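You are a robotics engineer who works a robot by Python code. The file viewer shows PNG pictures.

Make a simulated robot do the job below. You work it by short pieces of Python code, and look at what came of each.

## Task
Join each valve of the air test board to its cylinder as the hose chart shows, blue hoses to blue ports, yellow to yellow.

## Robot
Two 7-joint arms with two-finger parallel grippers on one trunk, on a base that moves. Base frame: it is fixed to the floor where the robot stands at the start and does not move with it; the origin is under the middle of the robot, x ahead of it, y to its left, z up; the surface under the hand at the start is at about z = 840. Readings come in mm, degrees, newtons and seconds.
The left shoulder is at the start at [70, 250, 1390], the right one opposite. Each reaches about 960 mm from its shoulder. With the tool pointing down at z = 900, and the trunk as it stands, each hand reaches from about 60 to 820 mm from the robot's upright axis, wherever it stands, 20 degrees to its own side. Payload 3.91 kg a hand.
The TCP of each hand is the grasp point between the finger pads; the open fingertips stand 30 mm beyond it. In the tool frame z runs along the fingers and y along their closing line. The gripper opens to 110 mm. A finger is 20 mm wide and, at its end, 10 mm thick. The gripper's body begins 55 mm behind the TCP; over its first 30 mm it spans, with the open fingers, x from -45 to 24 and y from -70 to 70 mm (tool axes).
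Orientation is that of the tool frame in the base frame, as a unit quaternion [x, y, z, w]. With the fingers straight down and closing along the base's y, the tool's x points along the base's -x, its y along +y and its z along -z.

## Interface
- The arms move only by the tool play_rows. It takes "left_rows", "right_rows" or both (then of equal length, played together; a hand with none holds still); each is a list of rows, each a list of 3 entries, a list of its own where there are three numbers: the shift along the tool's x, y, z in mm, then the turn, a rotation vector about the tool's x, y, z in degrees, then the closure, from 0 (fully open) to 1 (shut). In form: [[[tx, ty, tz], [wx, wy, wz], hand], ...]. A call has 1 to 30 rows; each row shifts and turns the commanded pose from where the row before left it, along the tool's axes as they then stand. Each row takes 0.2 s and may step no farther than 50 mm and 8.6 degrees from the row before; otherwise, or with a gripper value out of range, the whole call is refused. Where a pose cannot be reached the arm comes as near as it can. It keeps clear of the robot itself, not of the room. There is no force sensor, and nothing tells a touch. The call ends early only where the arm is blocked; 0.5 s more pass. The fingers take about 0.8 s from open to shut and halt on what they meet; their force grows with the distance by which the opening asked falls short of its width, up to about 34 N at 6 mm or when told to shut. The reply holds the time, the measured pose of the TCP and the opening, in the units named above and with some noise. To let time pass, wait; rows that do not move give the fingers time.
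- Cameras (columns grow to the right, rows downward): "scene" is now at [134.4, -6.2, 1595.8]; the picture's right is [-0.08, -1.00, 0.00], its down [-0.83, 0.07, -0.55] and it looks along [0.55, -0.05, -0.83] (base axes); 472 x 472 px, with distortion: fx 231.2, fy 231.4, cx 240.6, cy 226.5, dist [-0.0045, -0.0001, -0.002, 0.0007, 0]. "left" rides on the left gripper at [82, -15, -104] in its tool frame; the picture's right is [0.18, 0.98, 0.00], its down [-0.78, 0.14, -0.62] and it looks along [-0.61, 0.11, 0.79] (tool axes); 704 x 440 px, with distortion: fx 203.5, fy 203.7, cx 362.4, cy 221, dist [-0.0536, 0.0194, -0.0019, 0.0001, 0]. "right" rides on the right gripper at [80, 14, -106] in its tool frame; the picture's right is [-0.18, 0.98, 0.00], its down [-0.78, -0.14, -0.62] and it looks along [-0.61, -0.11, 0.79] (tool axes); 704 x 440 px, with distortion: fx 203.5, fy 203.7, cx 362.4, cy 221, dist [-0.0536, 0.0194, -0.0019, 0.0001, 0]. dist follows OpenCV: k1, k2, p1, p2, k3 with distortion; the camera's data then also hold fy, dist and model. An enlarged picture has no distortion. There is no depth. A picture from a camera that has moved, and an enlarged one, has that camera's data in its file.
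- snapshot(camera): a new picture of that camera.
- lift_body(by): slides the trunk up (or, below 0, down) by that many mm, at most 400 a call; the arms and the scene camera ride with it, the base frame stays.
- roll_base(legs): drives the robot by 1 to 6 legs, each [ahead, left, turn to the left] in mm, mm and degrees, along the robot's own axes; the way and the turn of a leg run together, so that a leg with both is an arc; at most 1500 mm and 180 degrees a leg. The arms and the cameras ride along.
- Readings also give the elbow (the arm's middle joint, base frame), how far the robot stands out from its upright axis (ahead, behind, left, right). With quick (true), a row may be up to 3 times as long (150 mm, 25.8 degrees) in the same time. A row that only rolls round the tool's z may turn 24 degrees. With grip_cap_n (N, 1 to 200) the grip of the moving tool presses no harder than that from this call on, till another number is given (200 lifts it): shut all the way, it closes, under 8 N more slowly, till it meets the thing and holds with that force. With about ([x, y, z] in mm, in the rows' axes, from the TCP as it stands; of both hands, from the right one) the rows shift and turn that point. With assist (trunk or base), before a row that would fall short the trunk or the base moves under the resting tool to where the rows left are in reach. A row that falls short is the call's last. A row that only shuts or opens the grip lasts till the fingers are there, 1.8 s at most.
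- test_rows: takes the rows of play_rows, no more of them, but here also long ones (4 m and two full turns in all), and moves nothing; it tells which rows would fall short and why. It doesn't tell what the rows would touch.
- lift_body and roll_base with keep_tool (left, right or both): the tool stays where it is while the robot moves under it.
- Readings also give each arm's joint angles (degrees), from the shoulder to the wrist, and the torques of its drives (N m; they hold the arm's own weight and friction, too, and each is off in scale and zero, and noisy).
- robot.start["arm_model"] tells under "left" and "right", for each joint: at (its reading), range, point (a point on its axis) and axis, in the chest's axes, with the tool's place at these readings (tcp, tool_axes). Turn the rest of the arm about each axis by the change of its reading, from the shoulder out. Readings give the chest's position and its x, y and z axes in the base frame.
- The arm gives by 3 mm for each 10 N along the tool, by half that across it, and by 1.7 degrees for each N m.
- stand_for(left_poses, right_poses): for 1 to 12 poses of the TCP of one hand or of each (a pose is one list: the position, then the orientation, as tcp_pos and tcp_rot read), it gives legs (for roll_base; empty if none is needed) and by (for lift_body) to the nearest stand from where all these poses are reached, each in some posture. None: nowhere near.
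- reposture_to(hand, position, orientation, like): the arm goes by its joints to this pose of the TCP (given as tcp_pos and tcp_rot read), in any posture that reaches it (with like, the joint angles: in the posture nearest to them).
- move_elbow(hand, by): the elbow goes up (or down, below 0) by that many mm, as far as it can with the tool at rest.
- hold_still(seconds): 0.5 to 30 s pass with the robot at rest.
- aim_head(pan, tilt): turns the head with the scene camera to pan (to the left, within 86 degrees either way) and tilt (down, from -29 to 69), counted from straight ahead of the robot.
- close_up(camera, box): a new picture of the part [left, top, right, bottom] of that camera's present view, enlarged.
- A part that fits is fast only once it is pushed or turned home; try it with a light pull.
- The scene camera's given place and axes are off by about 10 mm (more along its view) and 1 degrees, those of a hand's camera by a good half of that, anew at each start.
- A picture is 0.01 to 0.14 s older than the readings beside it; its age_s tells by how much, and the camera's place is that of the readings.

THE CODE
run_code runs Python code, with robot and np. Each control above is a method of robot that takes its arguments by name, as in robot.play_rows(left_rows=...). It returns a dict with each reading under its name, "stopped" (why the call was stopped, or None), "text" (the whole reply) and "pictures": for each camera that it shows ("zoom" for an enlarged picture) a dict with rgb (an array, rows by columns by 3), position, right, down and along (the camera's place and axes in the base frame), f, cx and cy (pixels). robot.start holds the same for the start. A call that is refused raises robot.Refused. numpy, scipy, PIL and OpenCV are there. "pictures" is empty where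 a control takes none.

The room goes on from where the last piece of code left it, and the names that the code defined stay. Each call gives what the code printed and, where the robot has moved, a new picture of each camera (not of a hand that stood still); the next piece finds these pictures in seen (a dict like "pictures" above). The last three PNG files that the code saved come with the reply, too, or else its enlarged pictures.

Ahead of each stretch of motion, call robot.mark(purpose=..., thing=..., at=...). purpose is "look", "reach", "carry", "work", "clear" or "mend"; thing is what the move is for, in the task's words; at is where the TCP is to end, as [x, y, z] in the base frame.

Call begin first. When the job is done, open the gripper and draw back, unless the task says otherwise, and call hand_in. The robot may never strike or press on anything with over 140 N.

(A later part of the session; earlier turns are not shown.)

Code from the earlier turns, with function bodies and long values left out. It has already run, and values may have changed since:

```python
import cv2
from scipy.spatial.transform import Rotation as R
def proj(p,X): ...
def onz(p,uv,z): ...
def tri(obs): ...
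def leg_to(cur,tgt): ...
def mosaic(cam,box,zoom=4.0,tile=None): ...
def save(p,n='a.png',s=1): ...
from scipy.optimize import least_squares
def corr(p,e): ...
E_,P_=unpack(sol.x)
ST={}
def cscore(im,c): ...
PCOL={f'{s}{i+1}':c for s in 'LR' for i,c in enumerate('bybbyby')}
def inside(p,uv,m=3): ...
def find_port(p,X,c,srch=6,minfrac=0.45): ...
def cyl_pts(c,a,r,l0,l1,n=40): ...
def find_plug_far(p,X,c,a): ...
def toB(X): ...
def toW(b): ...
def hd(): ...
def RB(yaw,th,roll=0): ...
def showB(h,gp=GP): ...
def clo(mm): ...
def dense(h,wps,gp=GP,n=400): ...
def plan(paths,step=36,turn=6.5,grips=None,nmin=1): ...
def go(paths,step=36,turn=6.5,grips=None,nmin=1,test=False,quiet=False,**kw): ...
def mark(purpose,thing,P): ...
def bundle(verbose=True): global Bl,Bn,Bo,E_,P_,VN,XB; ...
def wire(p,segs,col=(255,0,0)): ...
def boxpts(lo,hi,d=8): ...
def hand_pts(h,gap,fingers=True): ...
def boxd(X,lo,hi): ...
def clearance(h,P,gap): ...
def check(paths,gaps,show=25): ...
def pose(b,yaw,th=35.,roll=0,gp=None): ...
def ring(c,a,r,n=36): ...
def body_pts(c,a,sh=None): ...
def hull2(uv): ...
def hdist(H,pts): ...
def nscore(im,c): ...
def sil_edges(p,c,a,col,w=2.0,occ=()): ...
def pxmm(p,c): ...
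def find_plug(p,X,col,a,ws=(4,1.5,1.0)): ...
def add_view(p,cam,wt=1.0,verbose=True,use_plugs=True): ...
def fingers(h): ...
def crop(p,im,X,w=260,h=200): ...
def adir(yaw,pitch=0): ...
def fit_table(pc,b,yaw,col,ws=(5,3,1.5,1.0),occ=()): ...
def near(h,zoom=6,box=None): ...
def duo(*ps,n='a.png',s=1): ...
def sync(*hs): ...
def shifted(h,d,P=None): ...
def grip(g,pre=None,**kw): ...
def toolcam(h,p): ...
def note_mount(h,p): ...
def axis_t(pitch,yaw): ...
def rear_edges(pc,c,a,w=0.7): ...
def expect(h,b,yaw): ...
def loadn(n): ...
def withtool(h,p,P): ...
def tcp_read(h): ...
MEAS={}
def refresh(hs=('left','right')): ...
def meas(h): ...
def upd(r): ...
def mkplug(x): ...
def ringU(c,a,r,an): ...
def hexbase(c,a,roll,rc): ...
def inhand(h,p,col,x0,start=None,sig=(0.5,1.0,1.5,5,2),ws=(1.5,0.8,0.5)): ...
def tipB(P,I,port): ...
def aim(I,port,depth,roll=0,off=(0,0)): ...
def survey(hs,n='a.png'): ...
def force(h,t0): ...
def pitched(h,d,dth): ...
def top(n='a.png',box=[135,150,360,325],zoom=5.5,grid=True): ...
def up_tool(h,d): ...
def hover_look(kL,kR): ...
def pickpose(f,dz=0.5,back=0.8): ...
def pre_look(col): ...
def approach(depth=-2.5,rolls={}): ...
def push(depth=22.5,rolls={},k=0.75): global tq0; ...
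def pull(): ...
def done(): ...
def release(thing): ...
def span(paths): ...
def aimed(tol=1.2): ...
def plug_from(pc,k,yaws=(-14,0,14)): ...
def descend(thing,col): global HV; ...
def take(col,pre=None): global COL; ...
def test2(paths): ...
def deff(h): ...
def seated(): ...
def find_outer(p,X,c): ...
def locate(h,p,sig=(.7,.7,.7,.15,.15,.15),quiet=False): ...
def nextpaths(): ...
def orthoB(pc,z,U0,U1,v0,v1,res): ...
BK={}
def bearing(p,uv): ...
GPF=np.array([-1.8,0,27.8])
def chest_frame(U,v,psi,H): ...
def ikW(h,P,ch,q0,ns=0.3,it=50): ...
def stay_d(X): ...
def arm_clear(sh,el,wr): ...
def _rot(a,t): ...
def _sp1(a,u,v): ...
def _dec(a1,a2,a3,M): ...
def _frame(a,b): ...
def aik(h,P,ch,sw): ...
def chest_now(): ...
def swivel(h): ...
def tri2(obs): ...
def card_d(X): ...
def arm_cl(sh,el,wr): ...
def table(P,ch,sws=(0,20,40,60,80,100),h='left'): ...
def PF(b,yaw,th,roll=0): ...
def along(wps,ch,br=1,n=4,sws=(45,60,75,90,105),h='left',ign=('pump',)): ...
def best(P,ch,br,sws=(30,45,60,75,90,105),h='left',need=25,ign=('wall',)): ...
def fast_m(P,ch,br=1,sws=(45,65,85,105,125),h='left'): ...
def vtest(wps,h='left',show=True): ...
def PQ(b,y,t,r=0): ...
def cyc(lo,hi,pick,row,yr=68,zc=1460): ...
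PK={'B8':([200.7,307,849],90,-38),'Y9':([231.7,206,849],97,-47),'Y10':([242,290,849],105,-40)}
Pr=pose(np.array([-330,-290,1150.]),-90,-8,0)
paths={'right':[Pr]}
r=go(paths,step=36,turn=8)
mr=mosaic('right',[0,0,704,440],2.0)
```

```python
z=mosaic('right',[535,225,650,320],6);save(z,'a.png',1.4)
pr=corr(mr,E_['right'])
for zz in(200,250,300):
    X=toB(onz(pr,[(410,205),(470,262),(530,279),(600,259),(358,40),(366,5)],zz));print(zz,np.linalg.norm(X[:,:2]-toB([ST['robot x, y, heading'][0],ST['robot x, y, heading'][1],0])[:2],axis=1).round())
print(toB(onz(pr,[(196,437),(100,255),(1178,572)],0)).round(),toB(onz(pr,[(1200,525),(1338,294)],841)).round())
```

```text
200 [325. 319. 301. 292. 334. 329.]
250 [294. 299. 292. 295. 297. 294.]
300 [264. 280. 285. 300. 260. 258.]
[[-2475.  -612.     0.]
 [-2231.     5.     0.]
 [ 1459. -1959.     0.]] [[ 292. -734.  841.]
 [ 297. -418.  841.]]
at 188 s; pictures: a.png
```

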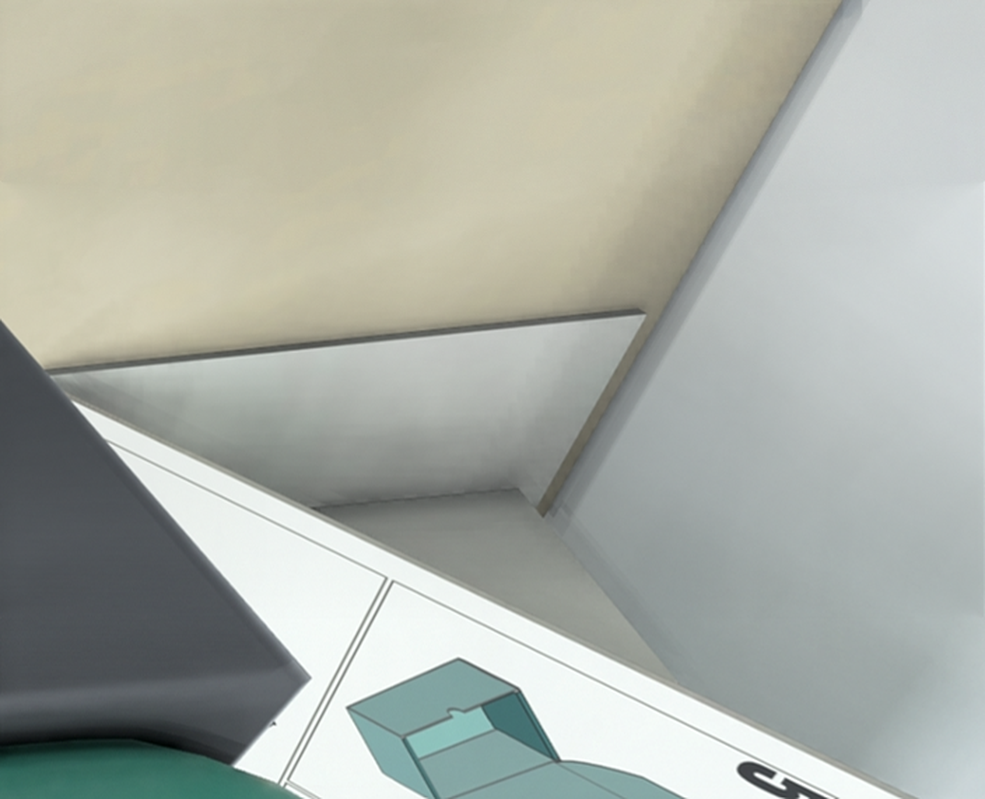

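```python
lg=corr(mosaic('scene',[60,310,200,350],6),E_['scene']);save(lg,'b.png',1.5)
robot.mark(purpose='look',thing='hoses behind the board',at=[float(x) for x in meas('left')[0]])
r=upd(robot.aim_head(pan=35,tilt=36));print(r['text'][:300])
W1=corr(mosaic('scene',[0,0,472,472],2.5),E_['scene']);save(W1,'a.png')
```

```text
time_s: 189.1
left_tcp_pos: [604.4, 548.8, 1227.4]
left_tcp_rot: [-0.264, 0.959, 0.029, 0.1]
left_finger_gap: 27.3
left_joint angles: [99.2, 34.3, -114.7, 34.8, -72.0, 73.5, -168.7]
left_joint torques: [20.37, 0.11, 3.25, -2.51, 0.1, 0.16, -0.08]
left_elbow: [224.1, 384.0, 1437.2]
right_tcp_pos: [45
at 189 s; pictures: scene, b.png, a.png
```

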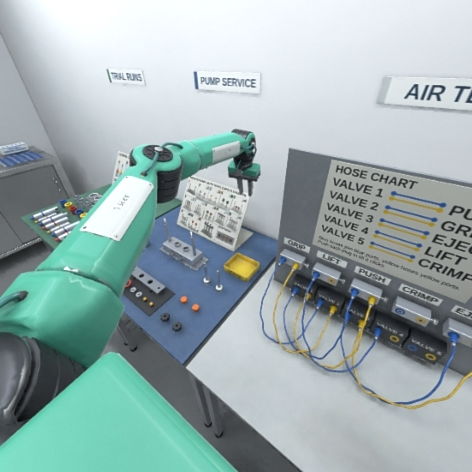

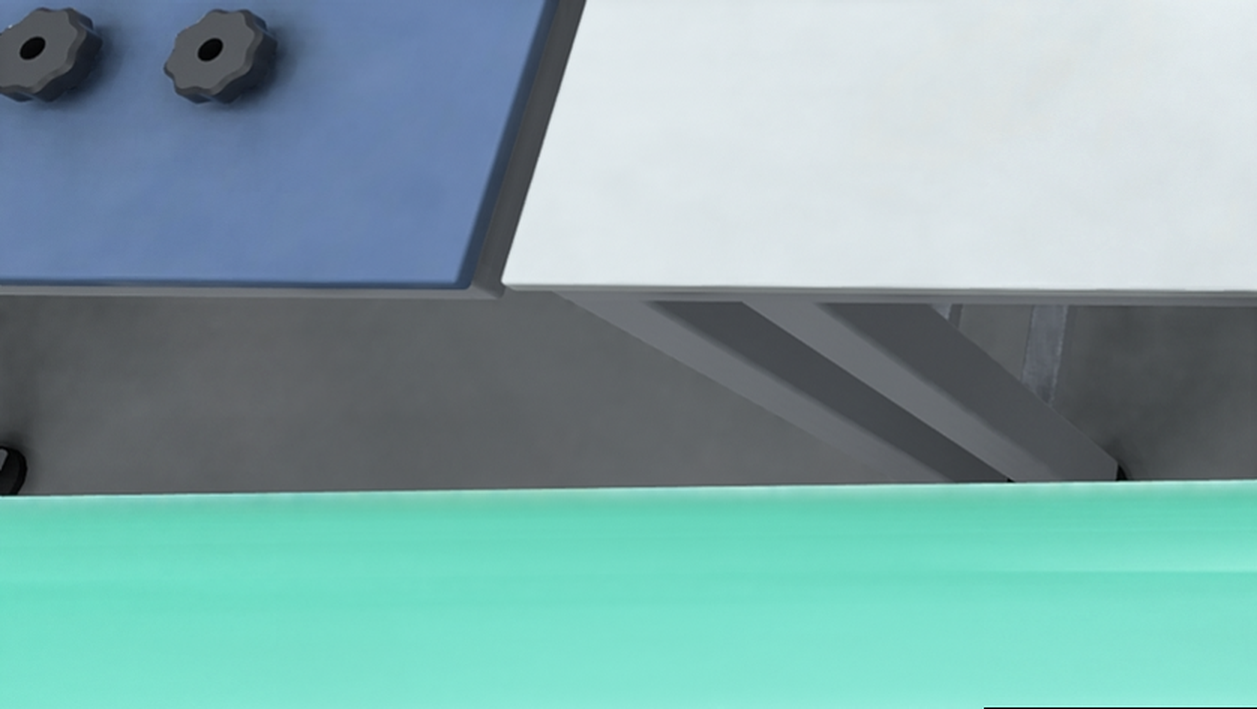

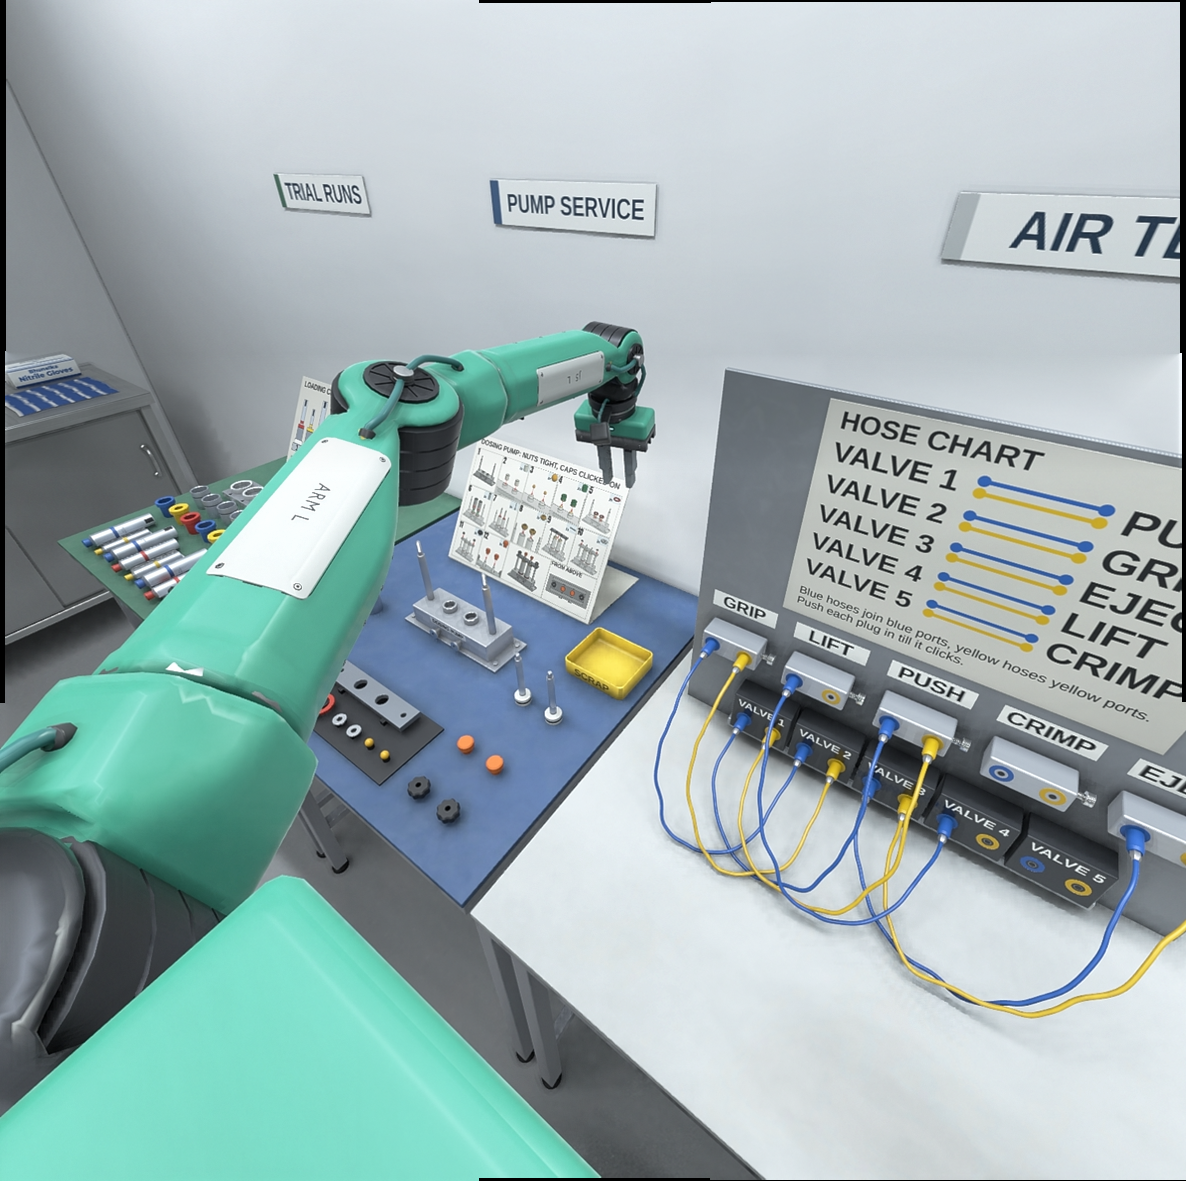

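```python
print(toB(onz(W1,[(527,1057),(552,1083),(340,868)],8)).round())
S1=corr(mosaic('scene',[180,55,472,175],5),E_['scene']);save(S1,'a.png')
S1b=corr(mosaic('scene',[220,170,472,380],5),E_['scene'])
lg2=corr(mosaic('scene',[170,355,260,445],6),E_['scene']);save(lg2,'b.png',1.4)
```

```text
[[-397.  424.    8.]
 [-399.  351.    8.]
 [-395. 1127.    8.]]
at 189 s; pictures: a.png, b.png
```

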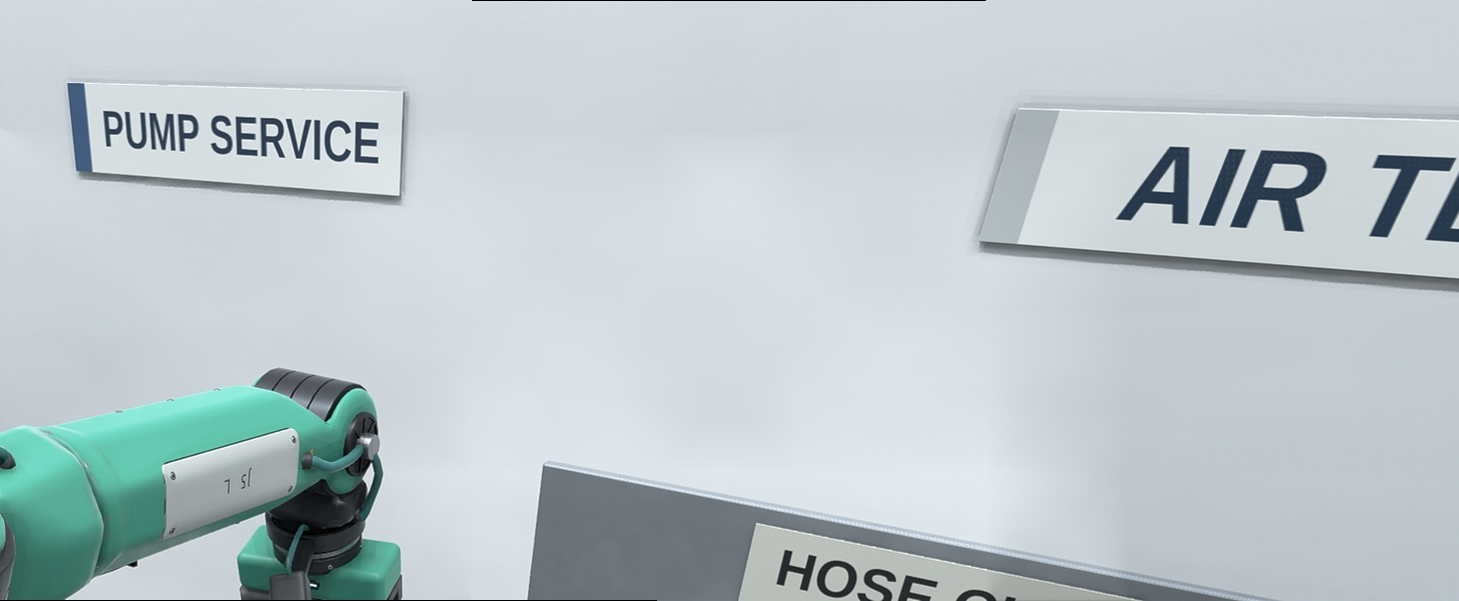

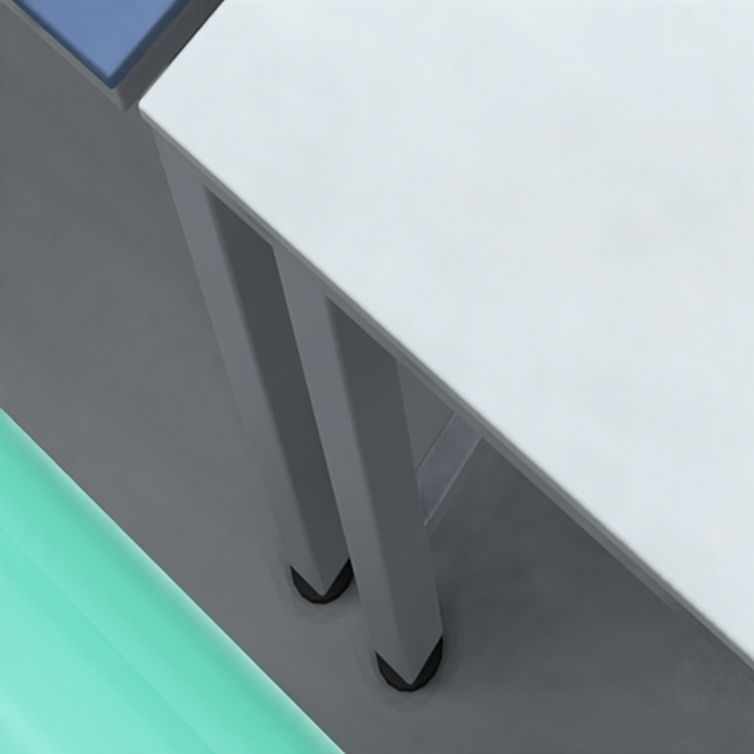

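```python
print(toB(onz(lg2,np.array([(376,652),(409,687),(442,636),(291,565),(322,597),(140,104)])/1.4,15)).round())
print(toB(onz(lg2,np.array([(140,104)])/1.4,841)).round())
def stand_w(U,v,psi): w=toW([U,v,0]);return (w[0],w[1],hd()+psi)
cur=ST['robot x, y, heading'];print(cur,toB([cur[0],cur[1],0]),toB(ST['chest position']))
FS=(-726,522,-63);leg=leg_to(cur,stand_w(*FS));print(leg)
def arc(cur,leg,n=30):
    x,y,h=cur;out=[]
    for i in range(n):
        a=np.radians(h+leg[2]/n/2);x+=(leg[0]*np.cos(a)-leg[1]*np.sin(a))/n;y+=(leg[0]*np.sin(a)+leg[1]*np.cos(a))/n;h+=leg[2]/n;out.append((x,y,h))
    return np.array(out)
A_=arc(cur,leg);Xb=toB(np.c_[A_[:,:2],np.zeros(len(A_))])
print(Xb[::4,:2].round().tolist(),Xb[-1].round());print(boxd(Xb,[-418,335,-9],[-375,453,9]).round())
for H in(1200,1230,1260):
    ch=chest_frame(*FS,H);print(H,[best(PQ(*PK[k]),ch,1) for k in PK])
    for k,row in(('B8',-315),('Y9',-255),('Y10',-375)):
        r=vtest([(PQ([200,420,1150],90,-40),ch)]+cyc(ch,ch,PK[k],row)[:12],show=False);print('   ',k,r['text'][:130])
```

```text
[[-405.  375.   15.]
 [-406.  346.   15.]
 [-374.  345.   15.]
 [-405.  449.   15.]
 [-405.  422.   15.]
 [-265.  741.   15.]]
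[[-439.  389.  841.]]
[-19.9, -178.9, 17.9] [-738.65   -2.3     0.  ] [-736.43   -3.92 1391.8 ]
[-272.81162393913445, 480.8345726512516, -64.09614838487315]
[[-748.0, 14.0], [-778.0, 81.0], [-798.0, 152.0], [-807.0, 225.0], [-805.0, 298.0], [-793.0, 371.0], [-769.0, 441.0], [-736.0, 506.0]] [-726.  522.    0.]
[460. 455. 450. 446. 441. 436. 431. 426. 422. 417. 413. 409. 404. 400. 396. 393. 389. 386. 382. 379. 375. 370. 364. 358. 351. 344. 336. 329. 322.
 316.]
1200 [(22, 60, [85, 73, -119, 53, -27, 47, -78], 72), (34, 60, [77, 61, -111, 37, -14, 43, -80], 47), (24, 60, [82, 71, -116, 49, -28, 38, -65], 76)]
    B8 every row is in reach
    Y9 left hand would fall short: row 11 (row 11: the arm is stretched; short by 12.0 mm and 1.0 degrees; another posture of the arm rea
    Y10 every row is in reach
1230 [(25, 90, [40, 70, -49, 49, -61, 55, -68], 39), (29, 75, [63, 58, -86, 31, -31, 46, -78], 42), (27, 90, [45, 67, -54, 45, -64, 46, -56], 37)]
    B8 every row is in reach
    Y9 every row is in reach
    Y10 every row is in reach
1260 [(28, 90, [39, 67, -49, 45, -60, 54, -72], 48), (22, 60, [65, 54, -103, 24, -10, 47, -87], 32), (31, 90, [44, 64, -54, 41, -62, 45, -60], 46)]
    B8 every row is in reach
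    Y9 every row is in reach
    Y10 every row is in reach
at 189 s; pictures: scene
```

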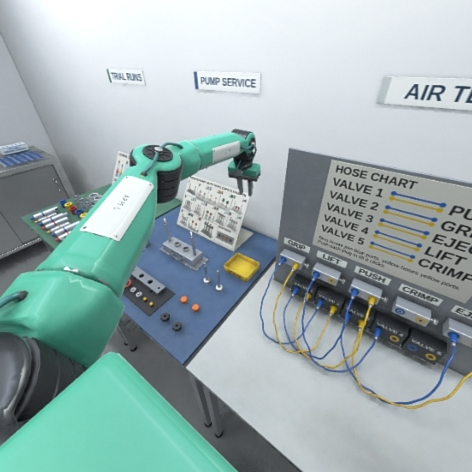

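```python
FS=(-718,520,-62);cur=ST['robot x, y, heading'];leg=leg_to(cur,stand_w(*FS));print(leg)
mark('reach','blue hose behind the board',PQ([200.7,307,849],90,-38))
r=upd(robot.roll_base(legs=[leg],keep_tool='left'));print(r['text']);sync()
rs=ST['robot x, y, heading'];print(toB([rs[0],rs[1],0]),rs[2]-hd(),showB('left'),swivel('left'),toB(ST['left_elbow']))
```

```text
[-259.8384095916259, 484.85352696331717, -63.09614838487315]
time_s: 200.6
left_tcp_pos: [592.5, 558.8, 1228.9]
left_tcp_rot: [-0.273, 0.956, 0.028, 0.101]
left_finger_gap: 27.3
left_joint angles: [129.5, 105.9, -115.9, 105.3, -108.6, 101.4, -105.7]
left_joint torques: [3.23, -12.14, 6.72, 2.37, -0.13, 0.41, -0.1]
left_elbow: [290.4, 779.9, 1324.4]
right_tcp_pos: [-77.7, -173.5, 1177.6]
right_tcp_rot: [0.923, 0.379, 0.064, -0.028]
right_finger_gap: 26.5
right_joint angles: [114.3, 72.9, -121.5, 133.4, -86.2, 72.4, -31.3]
right_joint torques: [12.62, -5.59, 6.73, -1.59, -0.12, 0.06, 0.1]
right_elbow: [-453.2, -261.4, 1436.0]
trunk travel left (down, up): [-825.0, 115.0]
robot x, y, heading: [-159.7, 326.0, -44.1]
stands out: [462.0, 290.0, 728.0, 705.0]
chest position: [-158.3, 322.7, 1388.8]
chest axes: [[0.7176, -0.6965, -0.0022], [0.6965, 0.7176, -0.0005], [0.0019, -0.0011, 1.0]]
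head pan, tilt: [35.1, 36.0]
cut short: leg 1
[-726.52  521.45    0.  ] -60.903851615126854 (array([  63.89,  528.68, 1200.47]), array([15.13, 11.82, -0.25])) 105.87022090156633 [-164.42  825.85 1324.4 ]
at 201 s; pictures: scene, right, left
```

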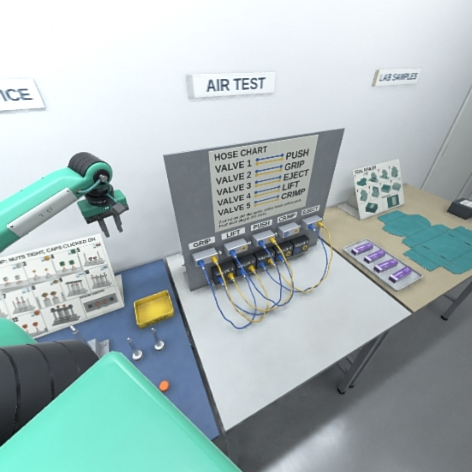

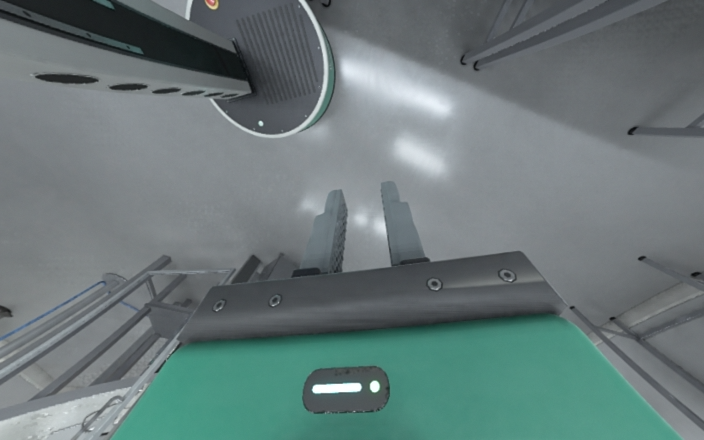

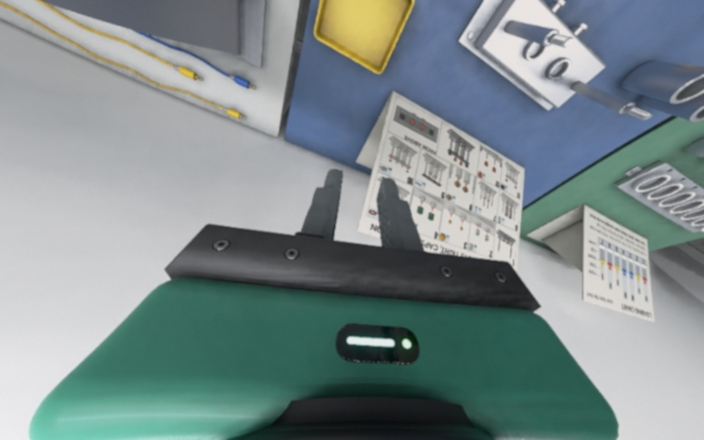

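```python
S2=corr(mosaic('scene',[0,55,350,175],5),E_['scene']);save(S2,'a.png')
S2b=corr(mosaic('scene',[100,200,350,345],5),E_['scene']);im=S2b['rgb'].copy()
for k in['V4y','V5b','V5y','LIFTy','CRIMPb','CRIMPy']:
    u=proj(S2b,P_[k])[0];cv2.circle(im,tuple(np.round(u).astype(int).tolist()),2,(255,0,0),-1)
save(im,'b.png')
ml=mosaic('left',[140,40,290,140],5);pc=corr(ml,E_['left']);save(ml,'c.png')
for k,col in(('B8','b'),('Y9','y'),('Y10','y')):
    try:
        f=fit_table(pc,BK[k][0],90,col,ws=(7,5,3,1.5,1.0));print(k,f,(f[0]-BK[k][0]).round(1))
    except Exception as e: print(k,e,PCOL)
```

```text
B8 (array([200.35, 308.1 , 848.22]), np.float64(89.40943658317462), 71, 0.06782008786412193) [-0.3  1.2  0. ]
Y9 (array([231.72, 206.85, 848.22]), np.float64(90.27111609370071), 73, 0.07504579500434724) [-0.   0.8  0. ]
Y10 (array([276.63, 291.59, 848.22]), np.float64(90.6160458331756), 72, 0.11855057731440692) [-0.2  1.2  0. ]
at 201 s; pictures: a.png, b.png, c.png
```

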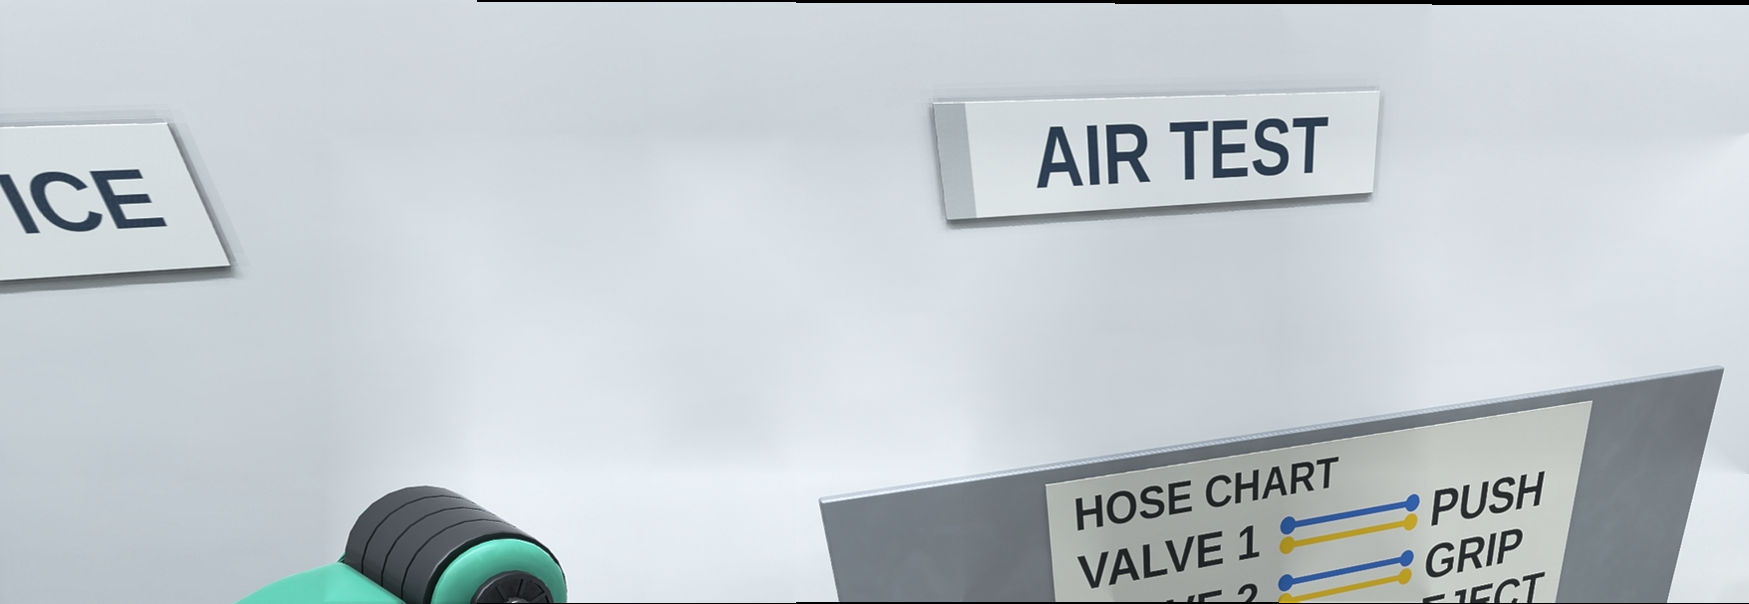

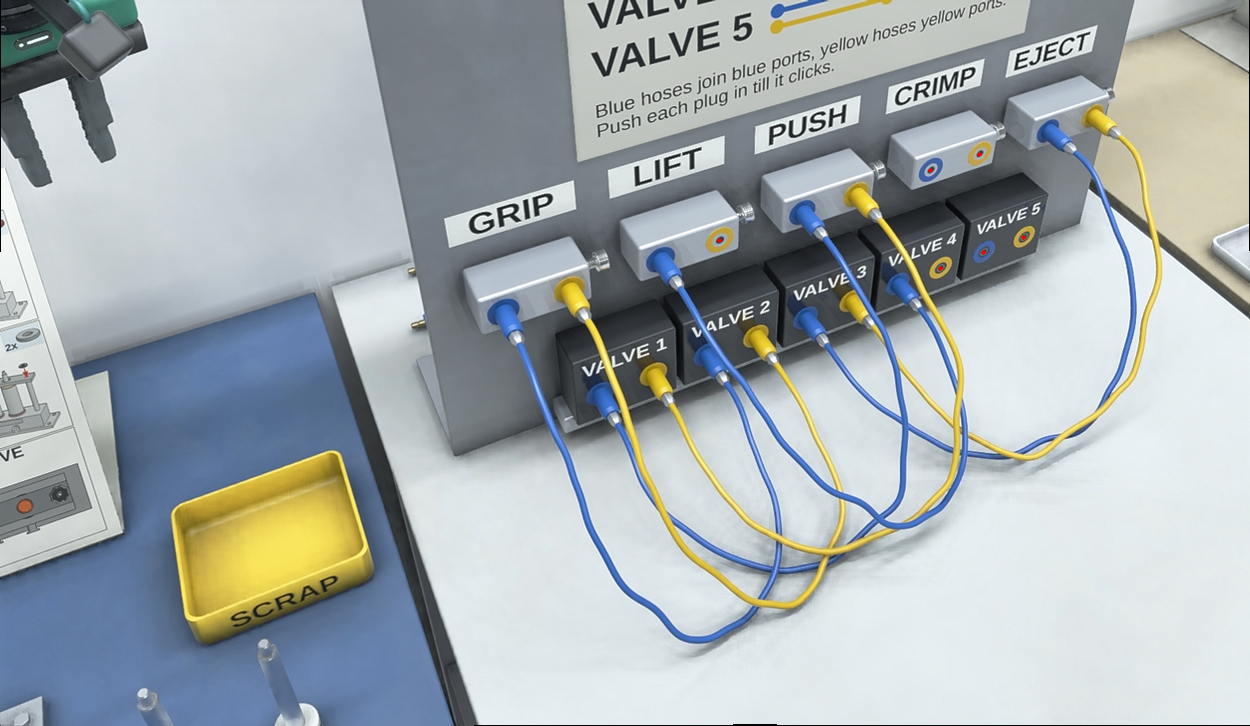

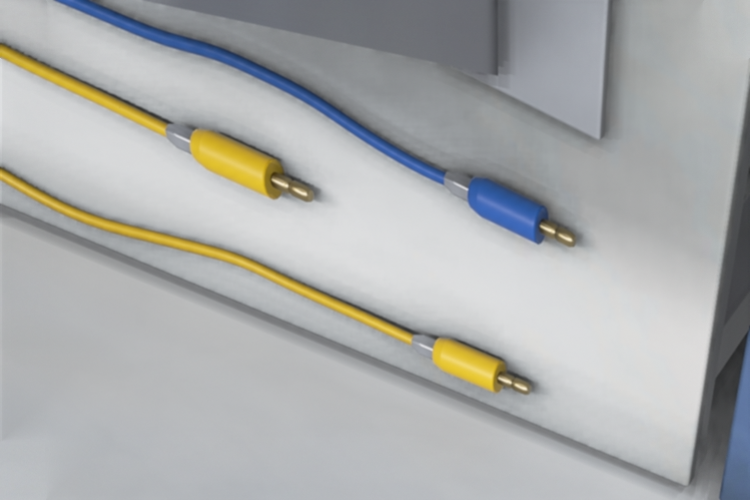

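```python
for a,b in[((980,241),(947,219)),((1018,108),(933,102)),((400,195),(230,266)),((404,91),(167,122)),((545,464),(820,501)),((757,524),(1046,486))]:
    print(tri2([(S1,a),(S2,b)]).round(1))
FS=(-726.5,521.5,-60.9);ch=chest_now();print(toB(ch[0]),toB(chest_frame(*FS,1389)[0]))
for H in(1215,1245):
    c2=(ch[0]+[0,0,H-1389],ch[1]);print(H,[best(PQ(*PK[k]),c2,1) for k in PK])
    for k,row in(('B8',-315),('Y9',-255),('Y10',-375)):
        r=vtest([(PQ([200,420,1150],90,-40),ch)]+cyc(c2,c2,PK[k],row)[:12],show=False);print('   ',k,r['text'][:230])
```

```text
[ 297.6  179.5 1521. ]
[ 295.2  180.3 1590.8]
[ 297.5  604.3 1520.8]
[ 296.   603.4 1590.7]
[  41.   339.1 1419.5]
[  37.4  209.7 1410.4]
[-726.13  517.89 1388.8 ] [-724.07  517.13 1389.  ]
1215 [(26, 60, [81, 69, -115, 49, -26, 47, -79], 74), (28, 60, [74, 55, -110, 30, -13, 46, -82], 40), (29, 60, [79, 66, -113, 45, -27, 39, -67], 74)]
    B8 every row is in reach
    Y9 left hand would fall short: row 11 (row 11: the arm is stretched; short by 16.0 mm and 1.0 degrees; another posture of the arm reaches the last pose; with assist the robot looks for a place from which the rows are in reach)
    Y10 every row is in reach
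1245 [(30, 90, [47, 65, -56, 45, -60, 55, -70], 43), (20, 75, [64, 51, -88, 22, -28, 49, -82], 33), (31, 60, [72, 64, -108, 40, -25, 39, -70], 78)]
    B8 every row is in reach
    Y9 every row is in reach
    Y10 every row is in reach
at 201 s; pictures: scene
```

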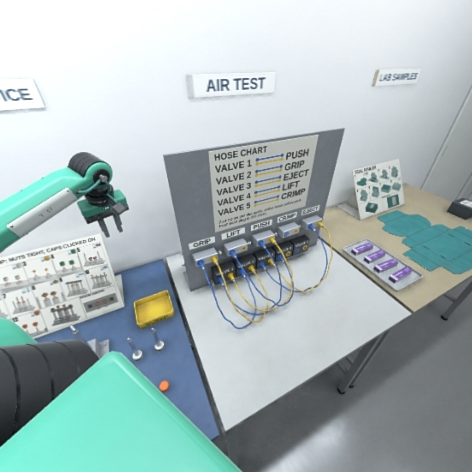

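```python
BK['B8']=(np.array([200.4,308.0,848.22]),89.6)
sync();Pg=PQ([200.4,308,848.9],89.6,-38)
paths={'left':[PQ([140,450,1150],55,-12),PQ([198,360,1085],89.6,-38)]}
test2(paths)
mark('reach','blue hose behind the board',Pg);r=go(paths,step=32,turn=6.5)
print(swivel('left'),toB(ST['left_elbow']),toB(ST['chest position']))
```

```text
every row is in reach
left 16 rows [ 201.44  355.76 1086.25] [ 89.59 -38.    -0.45] lag [ 3.46 -1.4  -0.96] gap 27.3 q [  97.   80. -122.   59.  -36.   51.  -73.]
66.94343226567115 [ -88.21  688.03 1389.4 ] [-725.41  516.83 1387.6 ]
at 205 s; pictures: scene, left
```

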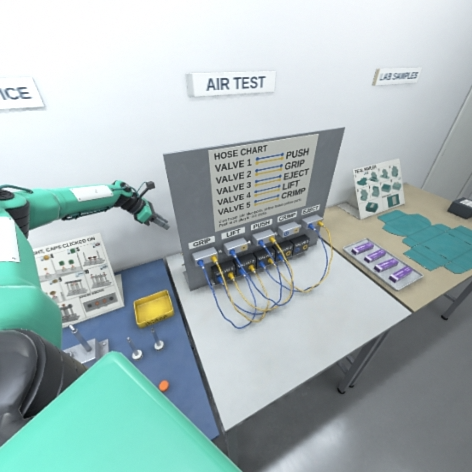

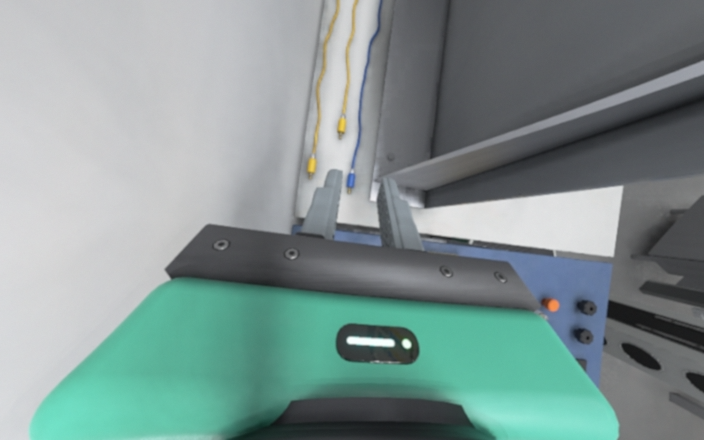

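```python
L1=corr(mosaic('left',[260,0,520,235],4),E_['left']);save(L1,'a.png')
save(orthoB(L1,843,100,330,-300,420,0.5),'b.png')
for k,col in(('B8','b'),('Y9','y'),('Y10','y')):
    f=fit_table(L1,BK[k][0],90,col,ws=(7,5,3,1.5,1.0));print(k,f[0].round(1),round(f[1],1),f[2],round(f[3],2))
```

```text
B8 [202.4 307.5 848.2] 89.2 70 0.11
Y9 [233.6 207.4 848.2] 89.6 70 0.07
Y10 [278.5 291.5 848.2] 90.0 70 0.07
at 205 s; pictures: a.png, b.png
```

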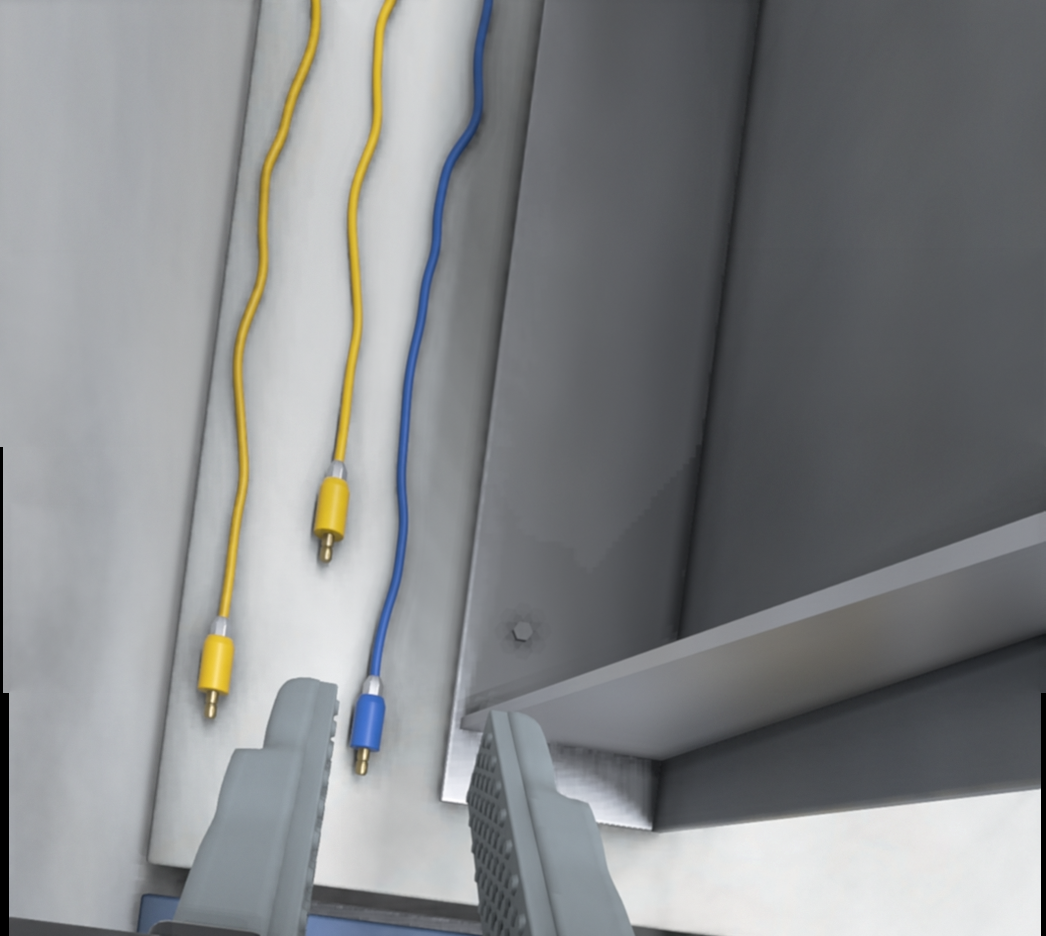

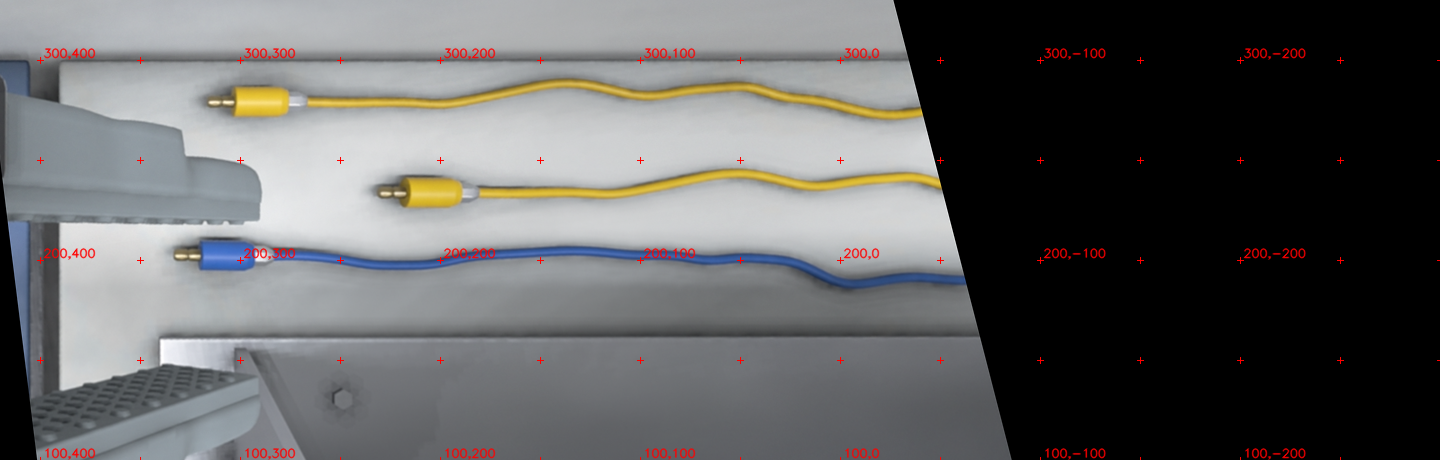

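```python
r=upd(robot.lift_body(by=-150));sync();print(r['stopped'],showB('left',GPF),toB(ST['left_elbow']),toB(ST['chest position']),ST['left_joint angles'])
def rear_look(k,col,box=[280,40,440,200],zoom=4):
    m=corr(mosaic('left',box,zoom),E_['left']);f=fit_table(m,BK[k][0],BK[k][1],col,ws=(7,5,3,1.5,1.0));print(k,f[0].round(1),round(f[1],1),f[2],round(f[3],2))
    a=adir(f[1]);c=toW(f[0]);save(wire(m,[ring(c+a*s,a,7.2) for s in(12.5,-9.4)]),'a.png',1.5);return m,f
L2,f2=rear_look('B8','b')
f1=fit_table(L1,BK['B8'][0],90,'b',ws=(7,5,3,1.5,1.0))
print(toB(tri([(L1,proj(L1,toW(f1[0]))[0]),(L2,proj(L2,toW(f2[0]))[0])])[0]))
```

```text
None (array([199.54, 358.05, 935.42]), array([ 89.59, -37.91,  -0.4 ])) [ -88.5   690.52 1239.8 ] [-725.01  518.49 1239.1 ] [95.5, 79.5, -120.5, 59.1, -36.6, 50.8, -73.3]
B8 [201.  308.4 848.2] 89.4 60 0.07
[201.56 306.56 842.69]
at 207 s; pictures: scene, right, left, a.png
```

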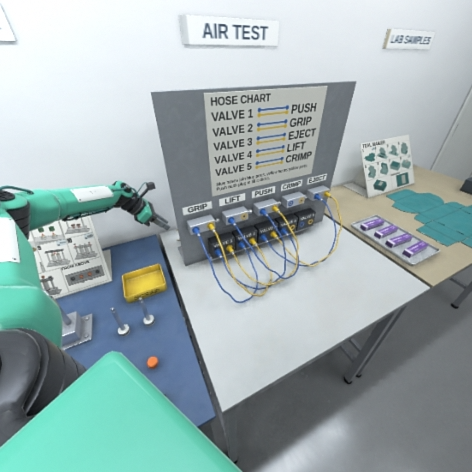

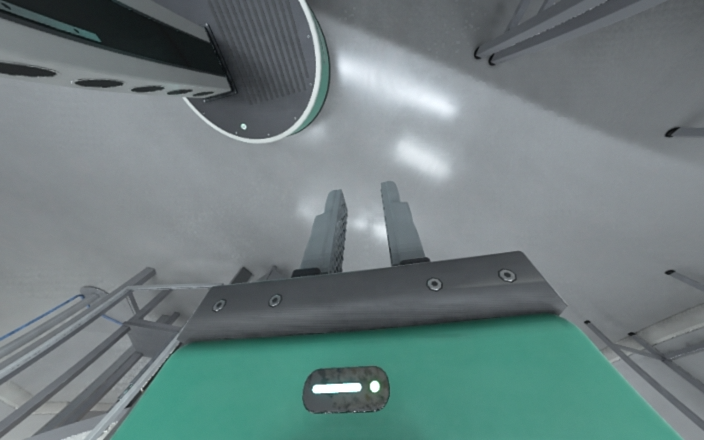

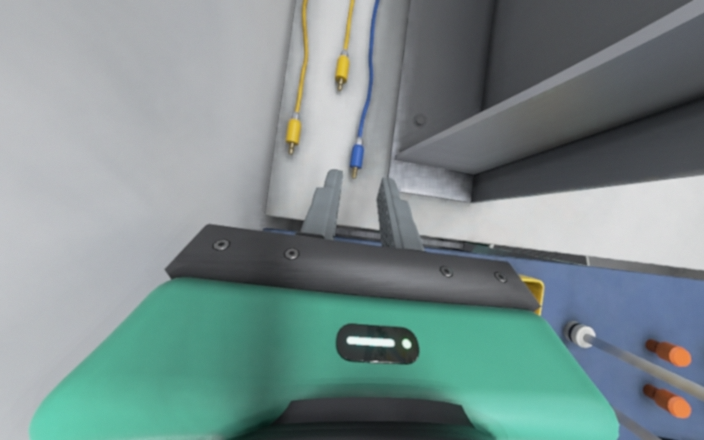

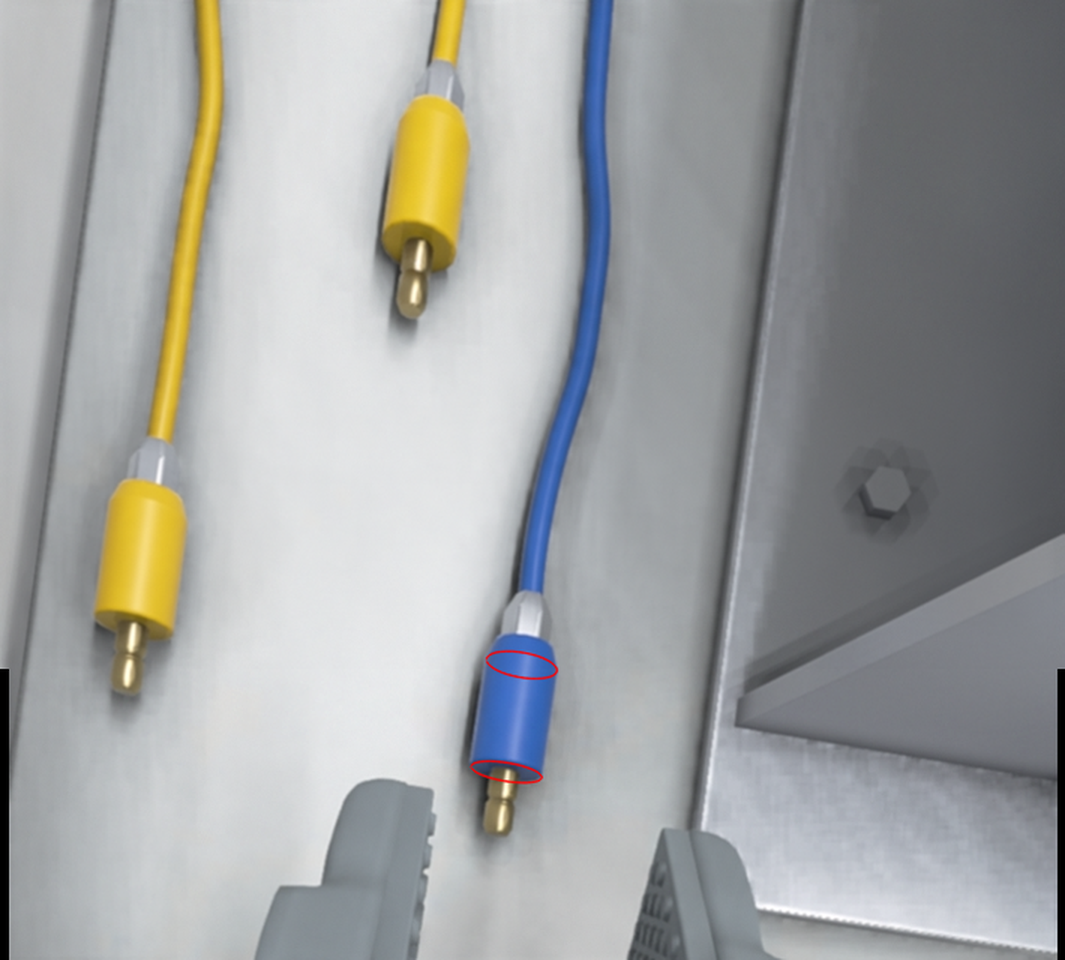

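```python
def avg_meas(h,n=6):
    L=[]
    for i in range(n): refresh((h,));L.append(meas(h))
    ps=np.array([l[0] for l in L]);MEAS[h]=(ps.mean(0),R.from_matrix([l[1] for l in L]).mean().as_matrix());return ps.std(0)
print(avg_meas('left'));sync('left');print(showB('left',GPF))
b=f2[0];Pg=PQ([b[0],b[1],b[2]+1.3],f2[1],-38)
paths={'left':[PQ([b[0],b[1]+8,b[2]+24],f2[1],-38),Pg]}
mark('reach','blue hose behind the board',Pg);r=go(paths,step=20)
print(showB('left',GPF),toB(ST['left_elbow']))
N1=near('left',6,[300,135,425,225]);save(N1,'a.png',1.5)
```

```text
[0. 0. 0.]
(array([199.54, 358.05, 935.42]), array([ 89.59, -37.91,  -0.4 ]))
left 7 rows [198.31 303.63 850.97] [ 89.58 -37.86   0.18] lag [-2.7  -1.91 -0.76] gap 27.3 q [  79.   68. -116.   48.  -23.   46.  -82.]
(array([198.32, 306.48, 848.76]), array([ 89.58, -37.86,   0.18])) [ -78.99  617.56 1198.2 ]
at 209 s; pictures: scene, left, a.png
```

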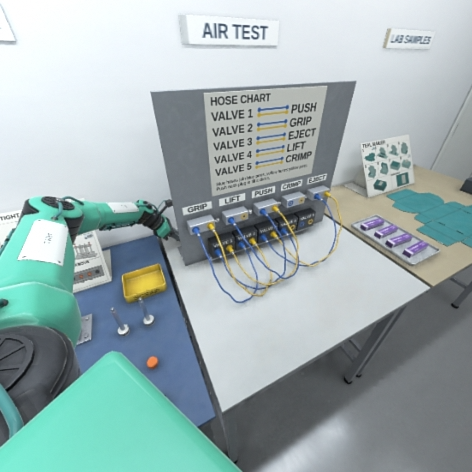

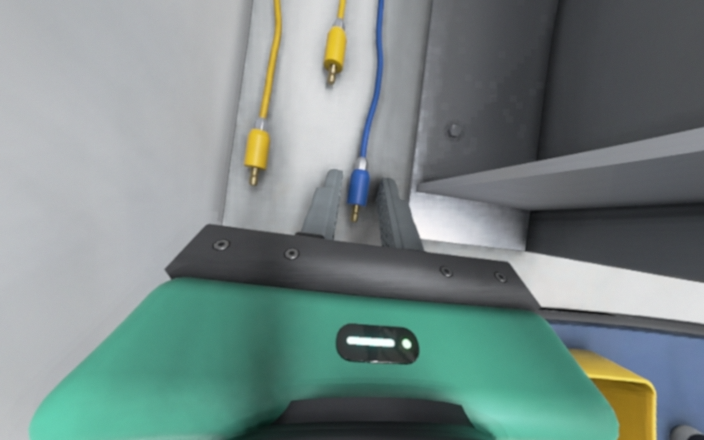

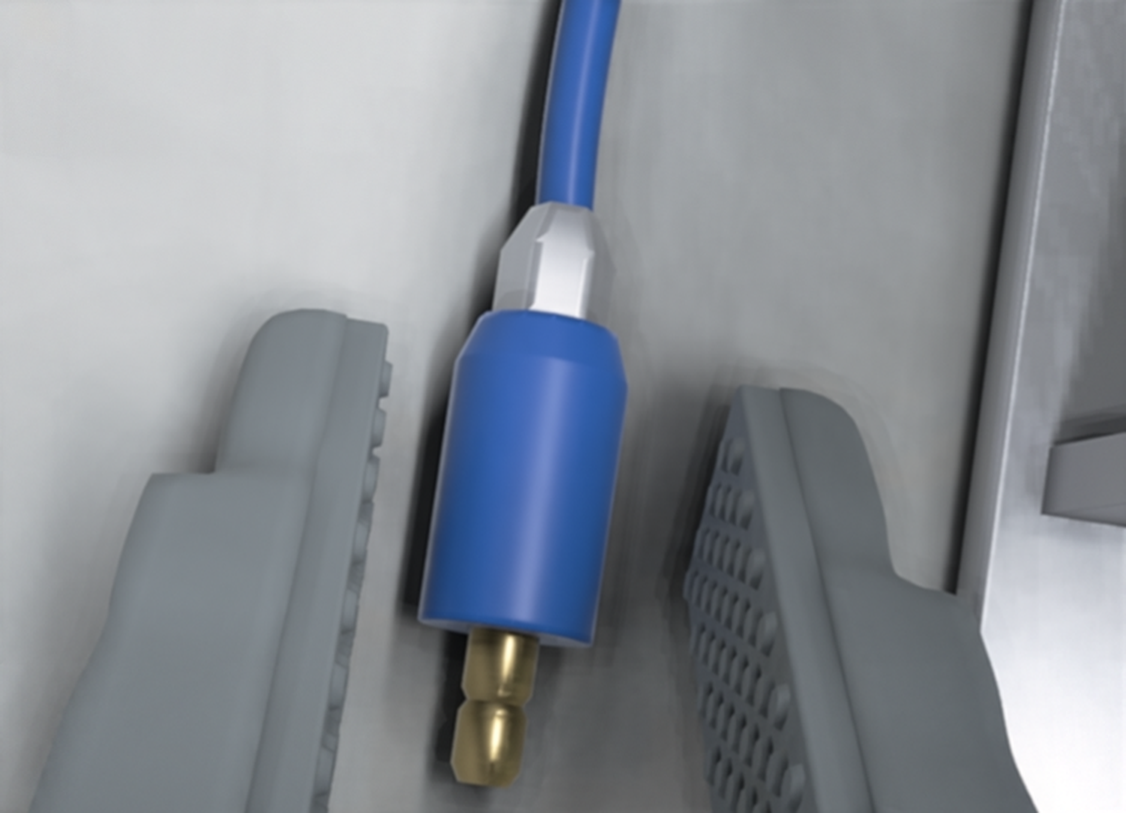

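```python
def fit_free(pc,b,yaw,col,ws=(3,1.5,1.0),occ=()):
    x=np.array([b[0],b[1],b[2],yaw],float)
    for w in ws:
        c=toW(x[:3]);E1=sil_edges(pc,c,adir(x[3]),col,w,occ);sc=pxmm(pc,c)
        so=least_squares(lambda x:hdist(hull2(proj(pc,body_pts(toW(x[:3]),adir(x[3])))),E1)/sc,x,loss='cauchy',f_scale=0.25 if w<3 else 1);x=so.x
    return x
pc=corr(N1,E_['left']);f=fit_table(pc,f2[0],f2[1],'b',ws=(5,3,1.5,1.0));x=fit_free(pc,f[0],f[1],'b');p,Rt=meas('left')
print(f,x,'in tool',Rt.T@(toW(x[:3])-p),Rt.T@(toW(f[0])-p))
r=grip({'left':1.0});N2=near('left',6,[300,135,425,225]);save(N2,'a.png',1.5)
```

```text
(array([199.08, 306.01, 848.22]), np.float64(89.3696439428383), 69, 0.05677183537534159) [198.91 305.93 845.98  89.44] in tool [-3.08 -0.6  30.33] [-1.77 -0.76 28.51]
left [199.68 303.98 851.83] [ 89.53 -38.18   0.38] gap 13.4 None
at 210 s; pictures: scene, left, a.png
```

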